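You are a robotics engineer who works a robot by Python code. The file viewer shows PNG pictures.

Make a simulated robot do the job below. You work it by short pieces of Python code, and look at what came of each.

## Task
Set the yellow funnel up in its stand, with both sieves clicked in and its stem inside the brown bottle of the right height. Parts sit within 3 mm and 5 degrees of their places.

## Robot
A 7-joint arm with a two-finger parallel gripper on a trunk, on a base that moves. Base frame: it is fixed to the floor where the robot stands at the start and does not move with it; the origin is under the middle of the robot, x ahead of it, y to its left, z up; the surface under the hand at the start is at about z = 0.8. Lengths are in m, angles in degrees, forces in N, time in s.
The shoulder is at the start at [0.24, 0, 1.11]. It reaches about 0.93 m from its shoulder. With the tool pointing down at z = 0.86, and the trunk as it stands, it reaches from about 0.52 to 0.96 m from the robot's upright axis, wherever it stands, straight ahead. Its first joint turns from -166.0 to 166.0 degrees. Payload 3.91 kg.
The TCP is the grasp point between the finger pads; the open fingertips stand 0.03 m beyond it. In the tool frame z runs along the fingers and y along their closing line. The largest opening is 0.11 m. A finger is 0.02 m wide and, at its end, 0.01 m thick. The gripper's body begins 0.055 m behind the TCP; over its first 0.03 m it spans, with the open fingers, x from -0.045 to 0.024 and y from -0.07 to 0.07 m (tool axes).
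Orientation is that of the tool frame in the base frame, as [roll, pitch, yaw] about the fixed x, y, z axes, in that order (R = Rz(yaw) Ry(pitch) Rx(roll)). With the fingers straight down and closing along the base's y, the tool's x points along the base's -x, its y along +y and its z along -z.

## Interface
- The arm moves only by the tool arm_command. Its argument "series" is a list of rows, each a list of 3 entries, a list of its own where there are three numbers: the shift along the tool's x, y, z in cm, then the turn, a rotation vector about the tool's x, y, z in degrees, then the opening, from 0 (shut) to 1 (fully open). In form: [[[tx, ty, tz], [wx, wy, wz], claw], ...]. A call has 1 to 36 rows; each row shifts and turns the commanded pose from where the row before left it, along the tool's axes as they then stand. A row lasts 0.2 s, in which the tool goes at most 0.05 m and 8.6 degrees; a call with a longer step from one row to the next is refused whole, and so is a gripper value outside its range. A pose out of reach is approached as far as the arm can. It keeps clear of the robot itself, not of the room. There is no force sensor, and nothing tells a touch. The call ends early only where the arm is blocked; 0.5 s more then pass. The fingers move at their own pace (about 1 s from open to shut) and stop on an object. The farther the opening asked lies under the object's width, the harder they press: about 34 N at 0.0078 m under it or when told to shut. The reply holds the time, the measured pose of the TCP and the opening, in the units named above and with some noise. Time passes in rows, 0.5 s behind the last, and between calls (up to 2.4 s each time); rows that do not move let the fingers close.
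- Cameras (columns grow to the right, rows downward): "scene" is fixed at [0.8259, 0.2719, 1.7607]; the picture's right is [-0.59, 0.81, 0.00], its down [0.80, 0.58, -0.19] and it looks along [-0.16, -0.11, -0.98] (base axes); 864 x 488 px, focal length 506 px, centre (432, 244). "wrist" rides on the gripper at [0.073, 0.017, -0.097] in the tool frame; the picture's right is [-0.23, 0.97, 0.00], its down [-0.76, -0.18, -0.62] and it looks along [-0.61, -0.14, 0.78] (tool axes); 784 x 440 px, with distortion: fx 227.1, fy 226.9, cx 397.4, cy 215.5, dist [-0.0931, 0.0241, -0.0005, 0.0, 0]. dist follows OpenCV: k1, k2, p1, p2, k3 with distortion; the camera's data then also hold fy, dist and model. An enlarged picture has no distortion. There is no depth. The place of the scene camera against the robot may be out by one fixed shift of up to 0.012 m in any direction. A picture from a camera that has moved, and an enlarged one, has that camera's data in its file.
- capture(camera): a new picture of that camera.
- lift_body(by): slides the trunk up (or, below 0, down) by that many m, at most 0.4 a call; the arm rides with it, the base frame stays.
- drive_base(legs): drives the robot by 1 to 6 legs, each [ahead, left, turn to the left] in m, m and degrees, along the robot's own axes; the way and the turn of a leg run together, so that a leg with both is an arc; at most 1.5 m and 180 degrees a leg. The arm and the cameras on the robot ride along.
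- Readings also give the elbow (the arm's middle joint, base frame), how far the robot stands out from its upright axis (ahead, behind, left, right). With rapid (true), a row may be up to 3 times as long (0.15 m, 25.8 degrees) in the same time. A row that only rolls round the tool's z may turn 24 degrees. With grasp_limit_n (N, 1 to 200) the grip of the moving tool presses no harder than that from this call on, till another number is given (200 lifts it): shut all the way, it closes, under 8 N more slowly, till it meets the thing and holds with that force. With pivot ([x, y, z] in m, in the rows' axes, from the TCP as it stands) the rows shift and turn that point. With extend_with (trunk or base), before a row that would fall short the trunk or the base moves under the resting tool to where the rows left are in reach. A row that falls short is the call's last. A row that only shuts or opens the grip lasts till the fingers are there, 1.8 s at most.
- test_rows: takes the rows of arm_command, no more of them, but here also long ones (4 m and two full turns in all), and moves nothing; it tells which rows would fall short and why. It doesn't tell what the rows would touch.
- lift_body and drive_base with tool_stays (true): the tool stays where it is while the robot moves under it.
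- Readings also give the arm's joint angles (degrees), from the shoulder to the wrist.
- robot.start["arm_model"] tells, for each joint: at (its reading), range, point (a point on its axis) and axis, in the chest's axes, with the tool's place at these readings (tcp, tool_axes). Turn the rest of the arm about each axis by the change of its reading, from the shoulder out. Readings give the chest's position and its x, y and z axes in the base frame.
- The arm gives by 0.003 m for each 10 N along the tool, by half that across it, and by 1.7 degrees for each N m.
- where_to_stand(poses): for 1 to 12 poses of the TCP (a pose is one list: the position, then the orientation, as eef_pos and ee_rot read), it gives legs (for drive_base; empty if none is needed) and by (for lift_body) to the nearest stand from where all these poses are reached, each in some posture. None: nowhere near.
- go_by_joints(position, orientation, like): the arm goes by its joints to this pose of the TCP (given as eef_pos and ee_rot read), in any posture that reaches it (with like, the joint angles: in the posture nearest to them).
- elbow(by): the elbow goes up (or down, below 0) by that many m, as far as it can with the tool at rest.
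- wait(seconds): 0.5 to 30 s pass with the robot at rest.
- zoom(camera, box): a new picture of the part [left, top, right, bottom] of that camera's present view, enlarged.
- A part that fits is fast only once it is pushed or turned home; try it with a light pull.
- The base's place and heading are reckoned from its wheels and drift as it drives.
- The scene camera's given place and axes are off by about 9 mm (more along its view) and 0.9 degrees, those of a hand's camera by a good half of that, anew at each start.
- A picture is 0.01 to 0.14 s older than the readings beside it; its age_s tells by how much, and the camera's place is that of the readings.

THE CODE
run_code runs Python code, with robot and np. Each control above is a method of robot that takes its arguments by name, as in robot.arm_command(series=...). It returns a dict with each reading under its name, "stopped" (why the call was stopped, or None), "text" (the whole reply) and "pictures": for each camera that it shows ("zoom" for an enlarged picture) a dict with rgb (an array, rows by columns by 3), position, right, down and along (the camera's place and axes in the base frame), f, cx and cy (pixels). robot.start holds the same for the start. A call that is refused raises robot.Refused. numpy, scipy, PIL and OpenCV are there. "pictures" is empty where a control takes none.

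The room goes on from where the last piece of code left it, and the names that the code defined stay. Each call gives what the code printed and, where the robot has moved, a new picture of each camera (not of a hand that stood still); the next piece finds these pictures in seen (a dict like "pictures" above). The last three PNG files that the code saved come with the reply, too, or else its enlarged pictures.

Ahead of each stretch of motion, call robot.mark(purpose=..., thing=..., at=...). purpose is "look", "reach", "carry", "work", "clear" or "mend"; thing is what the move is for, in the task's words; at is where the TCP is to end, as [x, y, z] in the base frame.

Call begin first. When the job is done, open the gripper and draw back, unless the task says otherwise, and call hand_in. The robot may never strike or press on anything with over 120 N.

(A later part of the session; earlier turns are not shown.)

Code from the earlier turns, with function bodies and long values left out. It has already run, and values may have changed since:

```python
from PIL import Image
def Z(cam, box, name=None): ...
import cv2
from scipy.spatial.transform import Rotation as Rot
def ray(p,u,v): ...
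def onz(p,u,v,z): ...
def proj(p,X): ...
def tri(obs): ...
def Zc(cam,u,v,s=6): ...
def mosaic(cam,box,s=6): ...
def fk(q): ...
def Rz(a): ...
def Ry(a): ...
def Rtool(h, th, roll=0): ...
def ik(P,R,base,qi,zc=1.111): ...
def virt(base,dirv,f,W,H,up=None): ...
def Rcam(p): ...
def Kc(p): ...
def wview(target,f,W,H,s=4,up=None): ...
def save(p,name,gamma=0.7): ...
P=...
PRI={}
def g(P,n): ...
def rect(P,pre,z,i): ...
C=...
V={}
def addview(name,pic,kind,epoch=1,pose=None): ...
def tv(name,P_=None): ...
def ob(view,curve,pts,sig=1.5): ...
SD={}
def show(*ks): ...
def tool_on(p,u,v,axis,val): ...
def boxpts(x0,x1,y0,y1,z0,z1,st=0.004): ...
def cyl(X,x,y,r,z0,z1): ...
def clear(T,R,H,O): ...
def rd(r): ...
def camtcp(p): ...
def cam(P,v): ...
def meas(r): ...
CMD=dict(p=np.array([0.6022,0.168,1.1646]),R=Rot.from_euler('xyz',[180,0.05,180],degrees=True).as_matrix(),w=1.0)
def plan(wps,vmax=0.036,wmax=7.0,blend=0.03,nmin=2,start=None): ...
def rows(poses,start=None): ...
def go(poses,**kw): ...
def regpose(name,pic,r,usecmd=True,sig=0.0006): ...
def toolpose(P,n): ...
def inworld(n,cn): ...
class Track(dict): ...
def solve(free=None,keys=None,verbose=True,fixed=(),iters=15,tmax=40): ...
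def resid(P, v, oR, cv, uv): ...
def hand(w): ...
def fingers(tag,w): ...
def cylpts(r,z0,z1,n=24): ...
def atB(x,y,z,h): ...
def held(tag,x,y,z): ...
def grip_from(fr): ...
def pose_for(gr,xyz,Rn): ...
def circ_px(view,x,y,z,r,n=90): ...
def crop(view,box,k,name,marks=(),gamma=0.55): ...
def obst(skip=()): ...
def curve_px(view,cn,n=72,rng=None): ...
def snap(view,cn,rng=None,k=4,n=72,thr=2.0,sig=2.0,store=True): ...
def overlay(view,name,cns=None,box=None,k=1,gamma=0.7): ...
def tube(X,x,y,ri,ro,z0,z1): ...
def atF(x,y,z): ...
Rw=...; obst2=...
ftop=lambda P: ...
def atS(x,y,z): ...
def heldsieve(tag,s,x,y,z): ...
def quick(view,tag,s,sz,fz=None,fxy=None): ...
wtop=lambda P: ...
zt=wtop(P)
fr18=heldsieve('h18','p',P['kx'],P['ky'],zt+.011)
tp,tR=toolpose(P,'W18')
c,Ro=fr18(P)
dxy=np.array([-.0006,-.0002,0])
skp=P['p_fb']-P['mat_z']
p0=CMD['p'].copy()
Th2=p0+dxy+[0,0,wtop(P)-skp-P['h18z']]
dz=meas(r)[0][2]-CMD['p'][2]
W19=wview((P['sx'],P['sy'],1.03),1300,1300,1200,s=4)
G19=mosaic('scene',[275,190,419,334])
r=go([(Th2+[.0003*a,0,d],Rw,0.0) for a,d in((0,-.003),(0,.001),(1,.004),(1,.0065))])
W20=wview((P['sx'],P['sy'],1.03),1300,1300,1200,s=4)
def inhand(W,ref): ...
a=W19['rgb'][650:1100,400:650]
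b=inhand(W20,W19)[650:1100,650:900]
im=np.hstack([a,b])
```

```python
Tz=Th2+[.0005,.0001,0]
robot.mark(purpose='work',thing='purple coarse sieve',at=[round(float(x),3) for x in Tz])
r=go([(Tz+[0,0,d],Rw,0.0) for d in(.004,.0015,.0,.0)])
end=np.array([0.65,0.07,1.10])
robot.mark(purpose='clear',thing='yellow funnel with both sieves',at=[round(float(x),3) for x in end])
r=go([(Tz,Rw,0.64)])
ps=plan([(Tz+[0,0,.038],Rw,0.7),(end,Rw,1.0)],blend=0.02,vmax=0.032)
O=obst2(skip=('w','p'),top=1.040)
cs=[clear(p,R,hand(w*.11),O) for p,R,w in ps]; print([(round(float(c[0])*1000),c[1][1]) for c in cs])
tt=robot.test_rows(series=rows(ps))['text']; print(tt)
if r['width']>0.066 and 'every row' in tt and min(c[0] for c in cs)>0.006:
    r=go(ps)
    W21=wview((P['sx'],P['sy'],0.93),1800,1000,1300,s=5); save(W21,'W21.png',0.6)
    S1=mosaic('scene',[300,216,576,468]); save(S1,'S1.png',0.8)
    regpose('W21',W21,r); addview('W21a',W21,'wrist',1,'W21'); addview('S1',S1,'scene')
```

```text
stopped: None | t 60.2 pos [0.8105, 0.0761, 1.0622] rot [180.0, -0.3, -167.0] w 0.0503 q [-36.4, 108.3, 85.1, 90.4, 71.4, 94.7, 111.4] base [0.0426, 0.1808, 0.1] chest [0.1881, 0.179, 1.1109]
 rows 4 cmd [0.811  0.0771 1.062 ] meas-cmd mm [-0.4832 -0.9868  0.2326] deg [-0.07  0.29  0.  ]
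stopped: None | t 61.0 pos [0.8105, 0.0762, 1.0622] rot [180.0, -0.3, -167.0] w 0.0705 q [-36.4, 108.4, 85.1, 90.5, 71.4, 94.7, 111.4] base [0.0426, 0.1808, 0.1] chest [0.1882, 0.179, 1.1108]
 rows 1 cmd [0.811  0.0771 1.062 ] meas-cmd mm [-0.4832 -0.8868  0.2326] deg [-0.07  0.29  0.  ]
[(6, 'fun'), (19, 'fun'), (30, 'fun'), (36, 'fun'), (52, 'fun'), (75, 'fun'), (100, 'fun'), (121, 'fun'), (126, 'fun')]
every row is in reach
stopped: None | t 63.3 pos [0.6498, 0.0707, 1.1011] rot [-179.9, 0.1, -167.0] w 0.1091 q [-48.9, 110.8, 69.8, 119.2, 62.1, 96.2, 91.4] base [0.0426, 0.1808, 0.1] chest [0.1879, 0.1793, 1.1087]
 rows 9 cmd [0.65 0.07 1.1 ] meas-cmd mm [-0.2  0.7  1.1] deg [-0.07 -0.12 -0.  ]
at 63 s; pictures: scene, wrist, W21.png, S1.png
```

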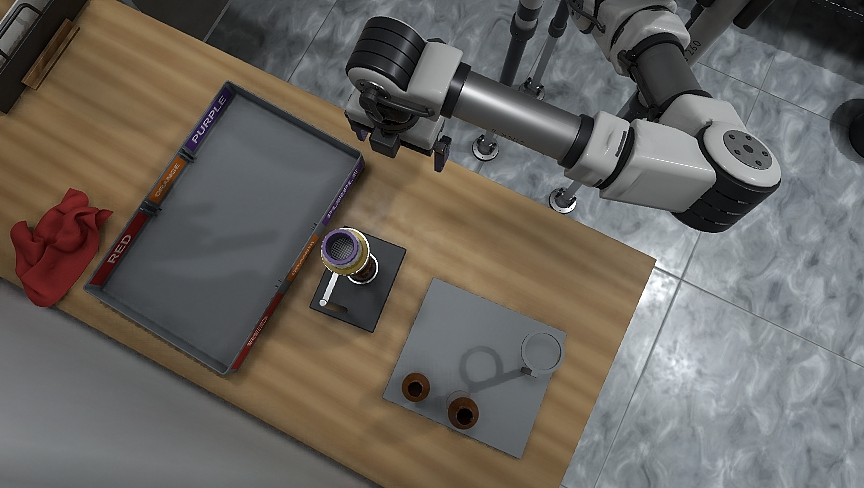

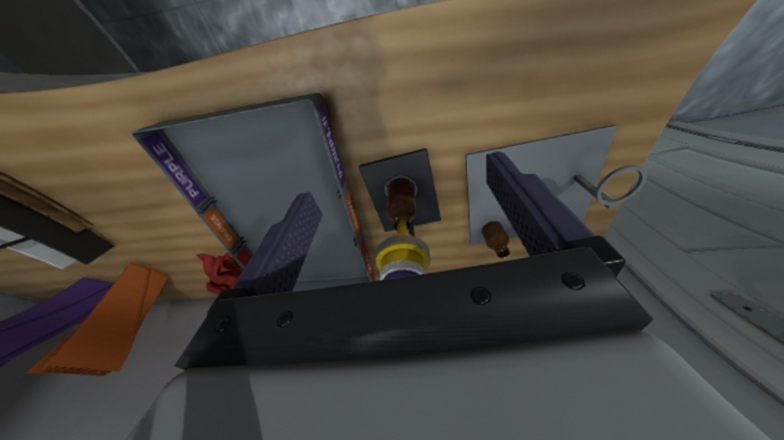

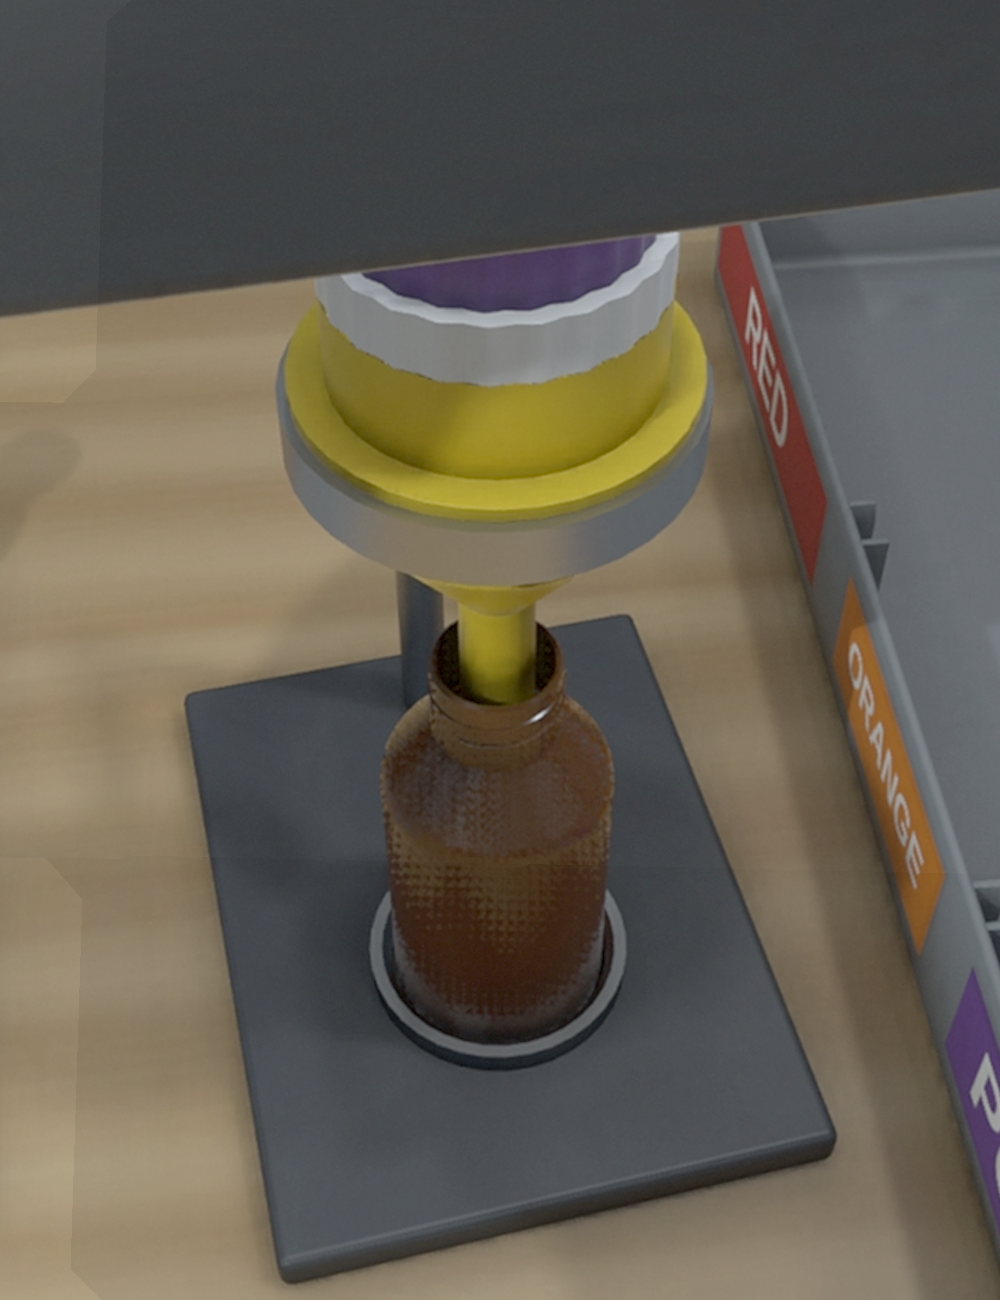

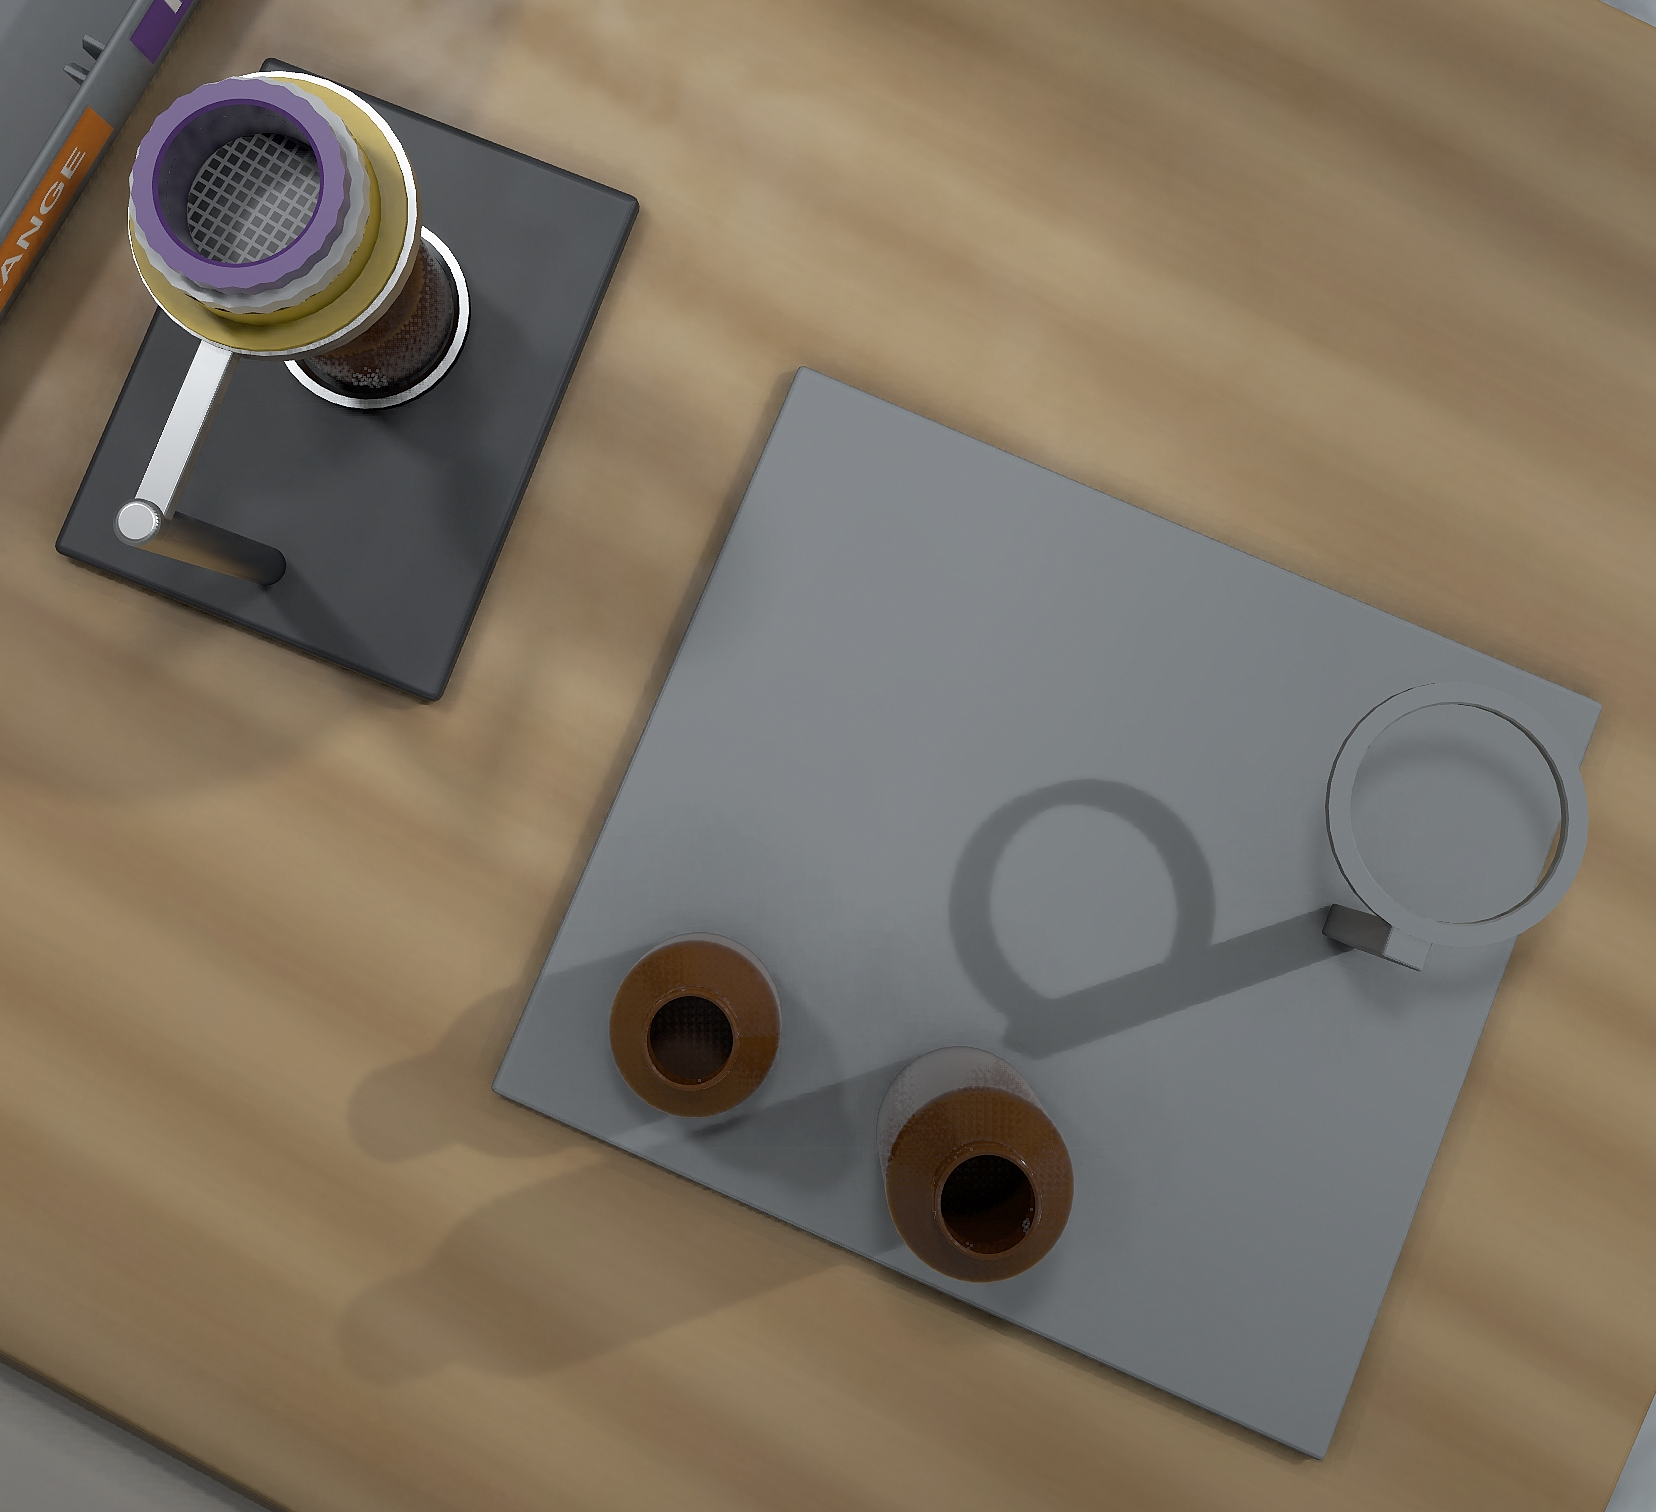

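```python
ff,circ,sil=held('e',P['sx'],P['sy'],P['ring_z'])
circ('fl',lambda P:P['f_flz']-P['f_flzb'],'f_flr'); circ('colb',lambda P:P['f_flz']-P['f_flzb'],'f_ro'); sil('stem','f_sr')
P['e_ptop']=.0435; circ('po','e_ptop','p_ro'); circ('pi','e_ptop','p_ri')
P.update(ebx=P['bsx'],eby=P['bsy'],eb_top=.925); C['eb_m']=('c','ebx','eby','eb_top','b_rm'); C['eb_body']=('s','ebx','eby','b_r')
for c,pts in {'e_colb':[(497,477)],'e_fl':[(286,375),(707,372),(497,511)],'e_stem':[(458,630),(536,630),(459,660),(535,660)],'ring_o':[(497,532),(277,392),(714,385)],'ring_ob':[(497,587)],'seat_o':[(370,945),(627,945),(498,1057)],
  'eb_m':[(429,668),(565,668),(497,714)],'eb_body':[(382,790),(613,790),(391,930),(605,930)],'base2':[(184,695)],'base3':[(630,614)],'base0':[(837,1135)],'base1':[(280,1265)]}.items(): ob('W21a',c,pts,2.5)
ob('S1','e_po',[(133,184),(238,79),(345,184),(238,289)],2); ob('S1','e_pi',[(152,184),(238,99),(324,184),(238,268)],2); ob('S1','e_fl',[(408,205),(268,349)],2)
solve(verbose=False); snap('S1','e_pi',k=2); snap('S1','e_fl',[(-100,110)],k=2); snap('W21a','e_colb',[(-60,60)],k=3); snap('W21a','seat_o',[(-90,90)],k=3)
solve()
print('funnel off ring centre mm',(np.array([P['ex']-P['sx'],P['ey']-P['sy'],P['ez']-P['ring_z']])*1000).round(1),'tilt deg',np.degrees([P['ea'],P['eb']]).round(2))
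print('bottle off seat centre mm',(np.array([P['ebx']-P['sx'],P['eby']-P['sy']])*1000).round(1))
print('stem depth in bottle mm',round((P['eb_top']-(P['ez']+P['f_tip']-P['f_flzb']))*1000,1))
print('purple top over flange mm',round(P['e_ptop']*1000,1),'expected',round((P['f_top']-P['f_flzb']+P['w_top']-P['w_fb']+P['p_top']-P['p_fb'])*1000,1))
```

```text
cost 132.3 n 2425 iters 2 time 2.4
worst(px): [(('W0a', 'mat1'), 5.4), (('W1a', 'b1_b'), 4.7), (('W0a', 'b2_b'), 4.3), (('W0a', 'b3_b'), 3.7), (('FL0', 'tipLf0'), 3.6), (('FR0', 'bdedge'), 3.3), (('W6a', 'b3_b'), 4.0), (('S0', 'base2'), 2.9), (('FR0', 'scrR2'), 2.5), (('W1b', 'seat_ob'), 2.5)]
funnel off ring centre mm [0.7 0.1 0.2] tilt deg [-0.06  0.13]
bottle off seat centre mm [-4.6 -0.1]
stem depth in bottle mm 24.4
purple top over flange mm 44.4 expected 43.2
at 63 s; pictures: none, as the robot has not moved
```

```python
print('free top',P['eb_top'],SD['eb_top'],SD['ebx'])
PRI['eb_top']=(.8140+P['b2_top']-P['mat_z'],.0005)
solve(); print('bottle off seat centre mm',(np.array([P['ebx']-P['sx'],P['eby']-P['sy']])*1000).round(1),'sd',round(SD['ebx']*1000,1),'top',P['eb_top'],'earlier',(np.array([P['bsx']-P['sx'],P['bsy']-P['sy']])*1000).round(1))
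print('stem depth in bottle mm',round((P['eb_top']-(P['ez']+P['f_tip']-P['f_flzb']))*1000,1))
def patch(view):
    u,v=proj(tv(view),[P['sx'],P['sy'],P['seat_z']])[0]; u,v=int(round(u)),int(round(v))
    im=V[view]['rgb'][v-110:v+110,u-110:u+110]; return cv2.resize((255*(im/255.)**.5).astype(np.uint8),None,fx=3.5,fy=3.5,interpolation=cv2.INTER_CUBIC)
Image.fromarray(np.hstack([patch('G6'),patch('S1')])).save('cmp2.png')
overlay('W21a','o1.png',cns=['eb_m','seat_o'],box=(330,580,670,1090),k=2,gamma=.5)
```

```text
free top 0.9289237423707485 0.0032412171711209466 0.0025754737871730195
cost 133.0 n 2425 iters 2 time 2.4
worst(px): [(('W0a', 'mat1'), 5.4), (('W1a', 'b1_b'), 4.7), (('W0a', 'b2_b'), 4.3), (('W0a', 'b3_b'), 3.7), (('FL0', 'tipLf0'), 3.6), (('FR0', 'bdedge'), 3.3), (('W6a', 'b3_b'), 4.1), (('S0', 'base2'), 2.9), (('FR0', 'scrR2'), 2.5), (('W1b', 'seat_ob'), 2.5)]
bottle off seat centre mm [-1.6 -0. ] sd 0.8 top 0.9250040341874607 earlier [-0.9  0.9]
stem depth in bottle mm 20.6
at 63 s; pictures: cmp2.png, o1.png
```

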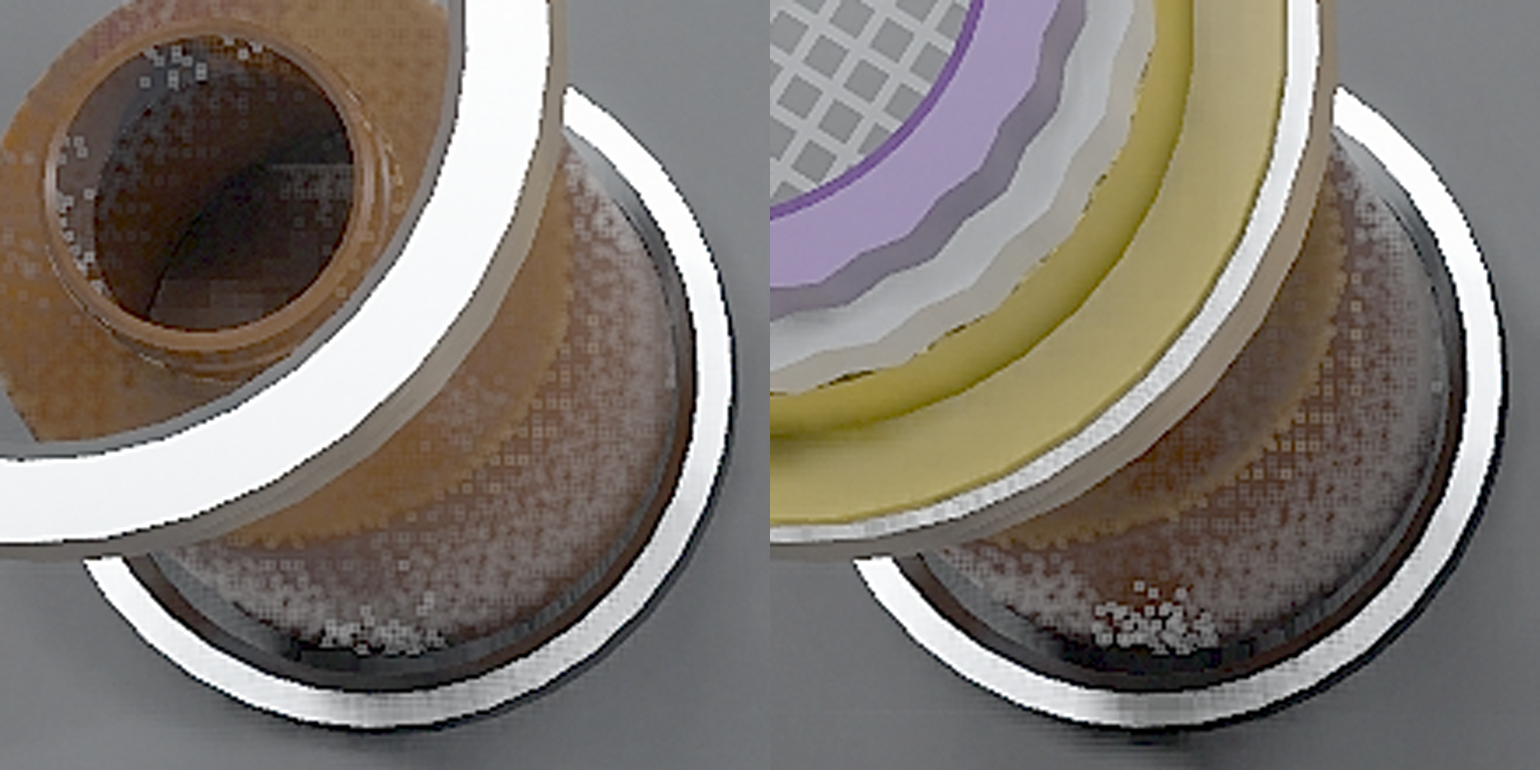

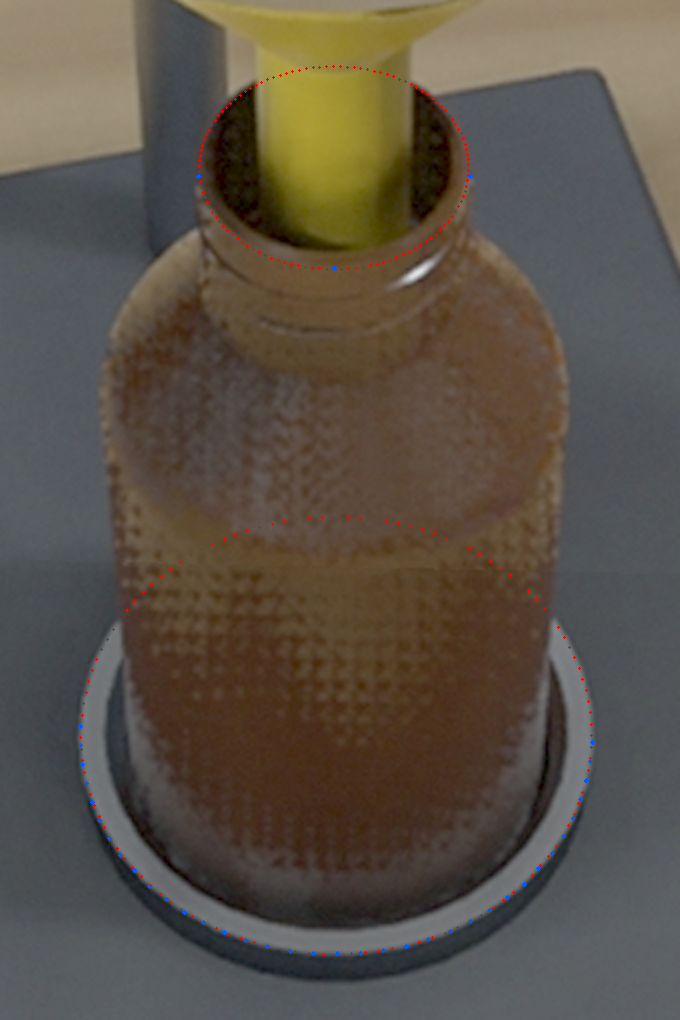

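Request:
hand_in()

```text
Handed in.
```

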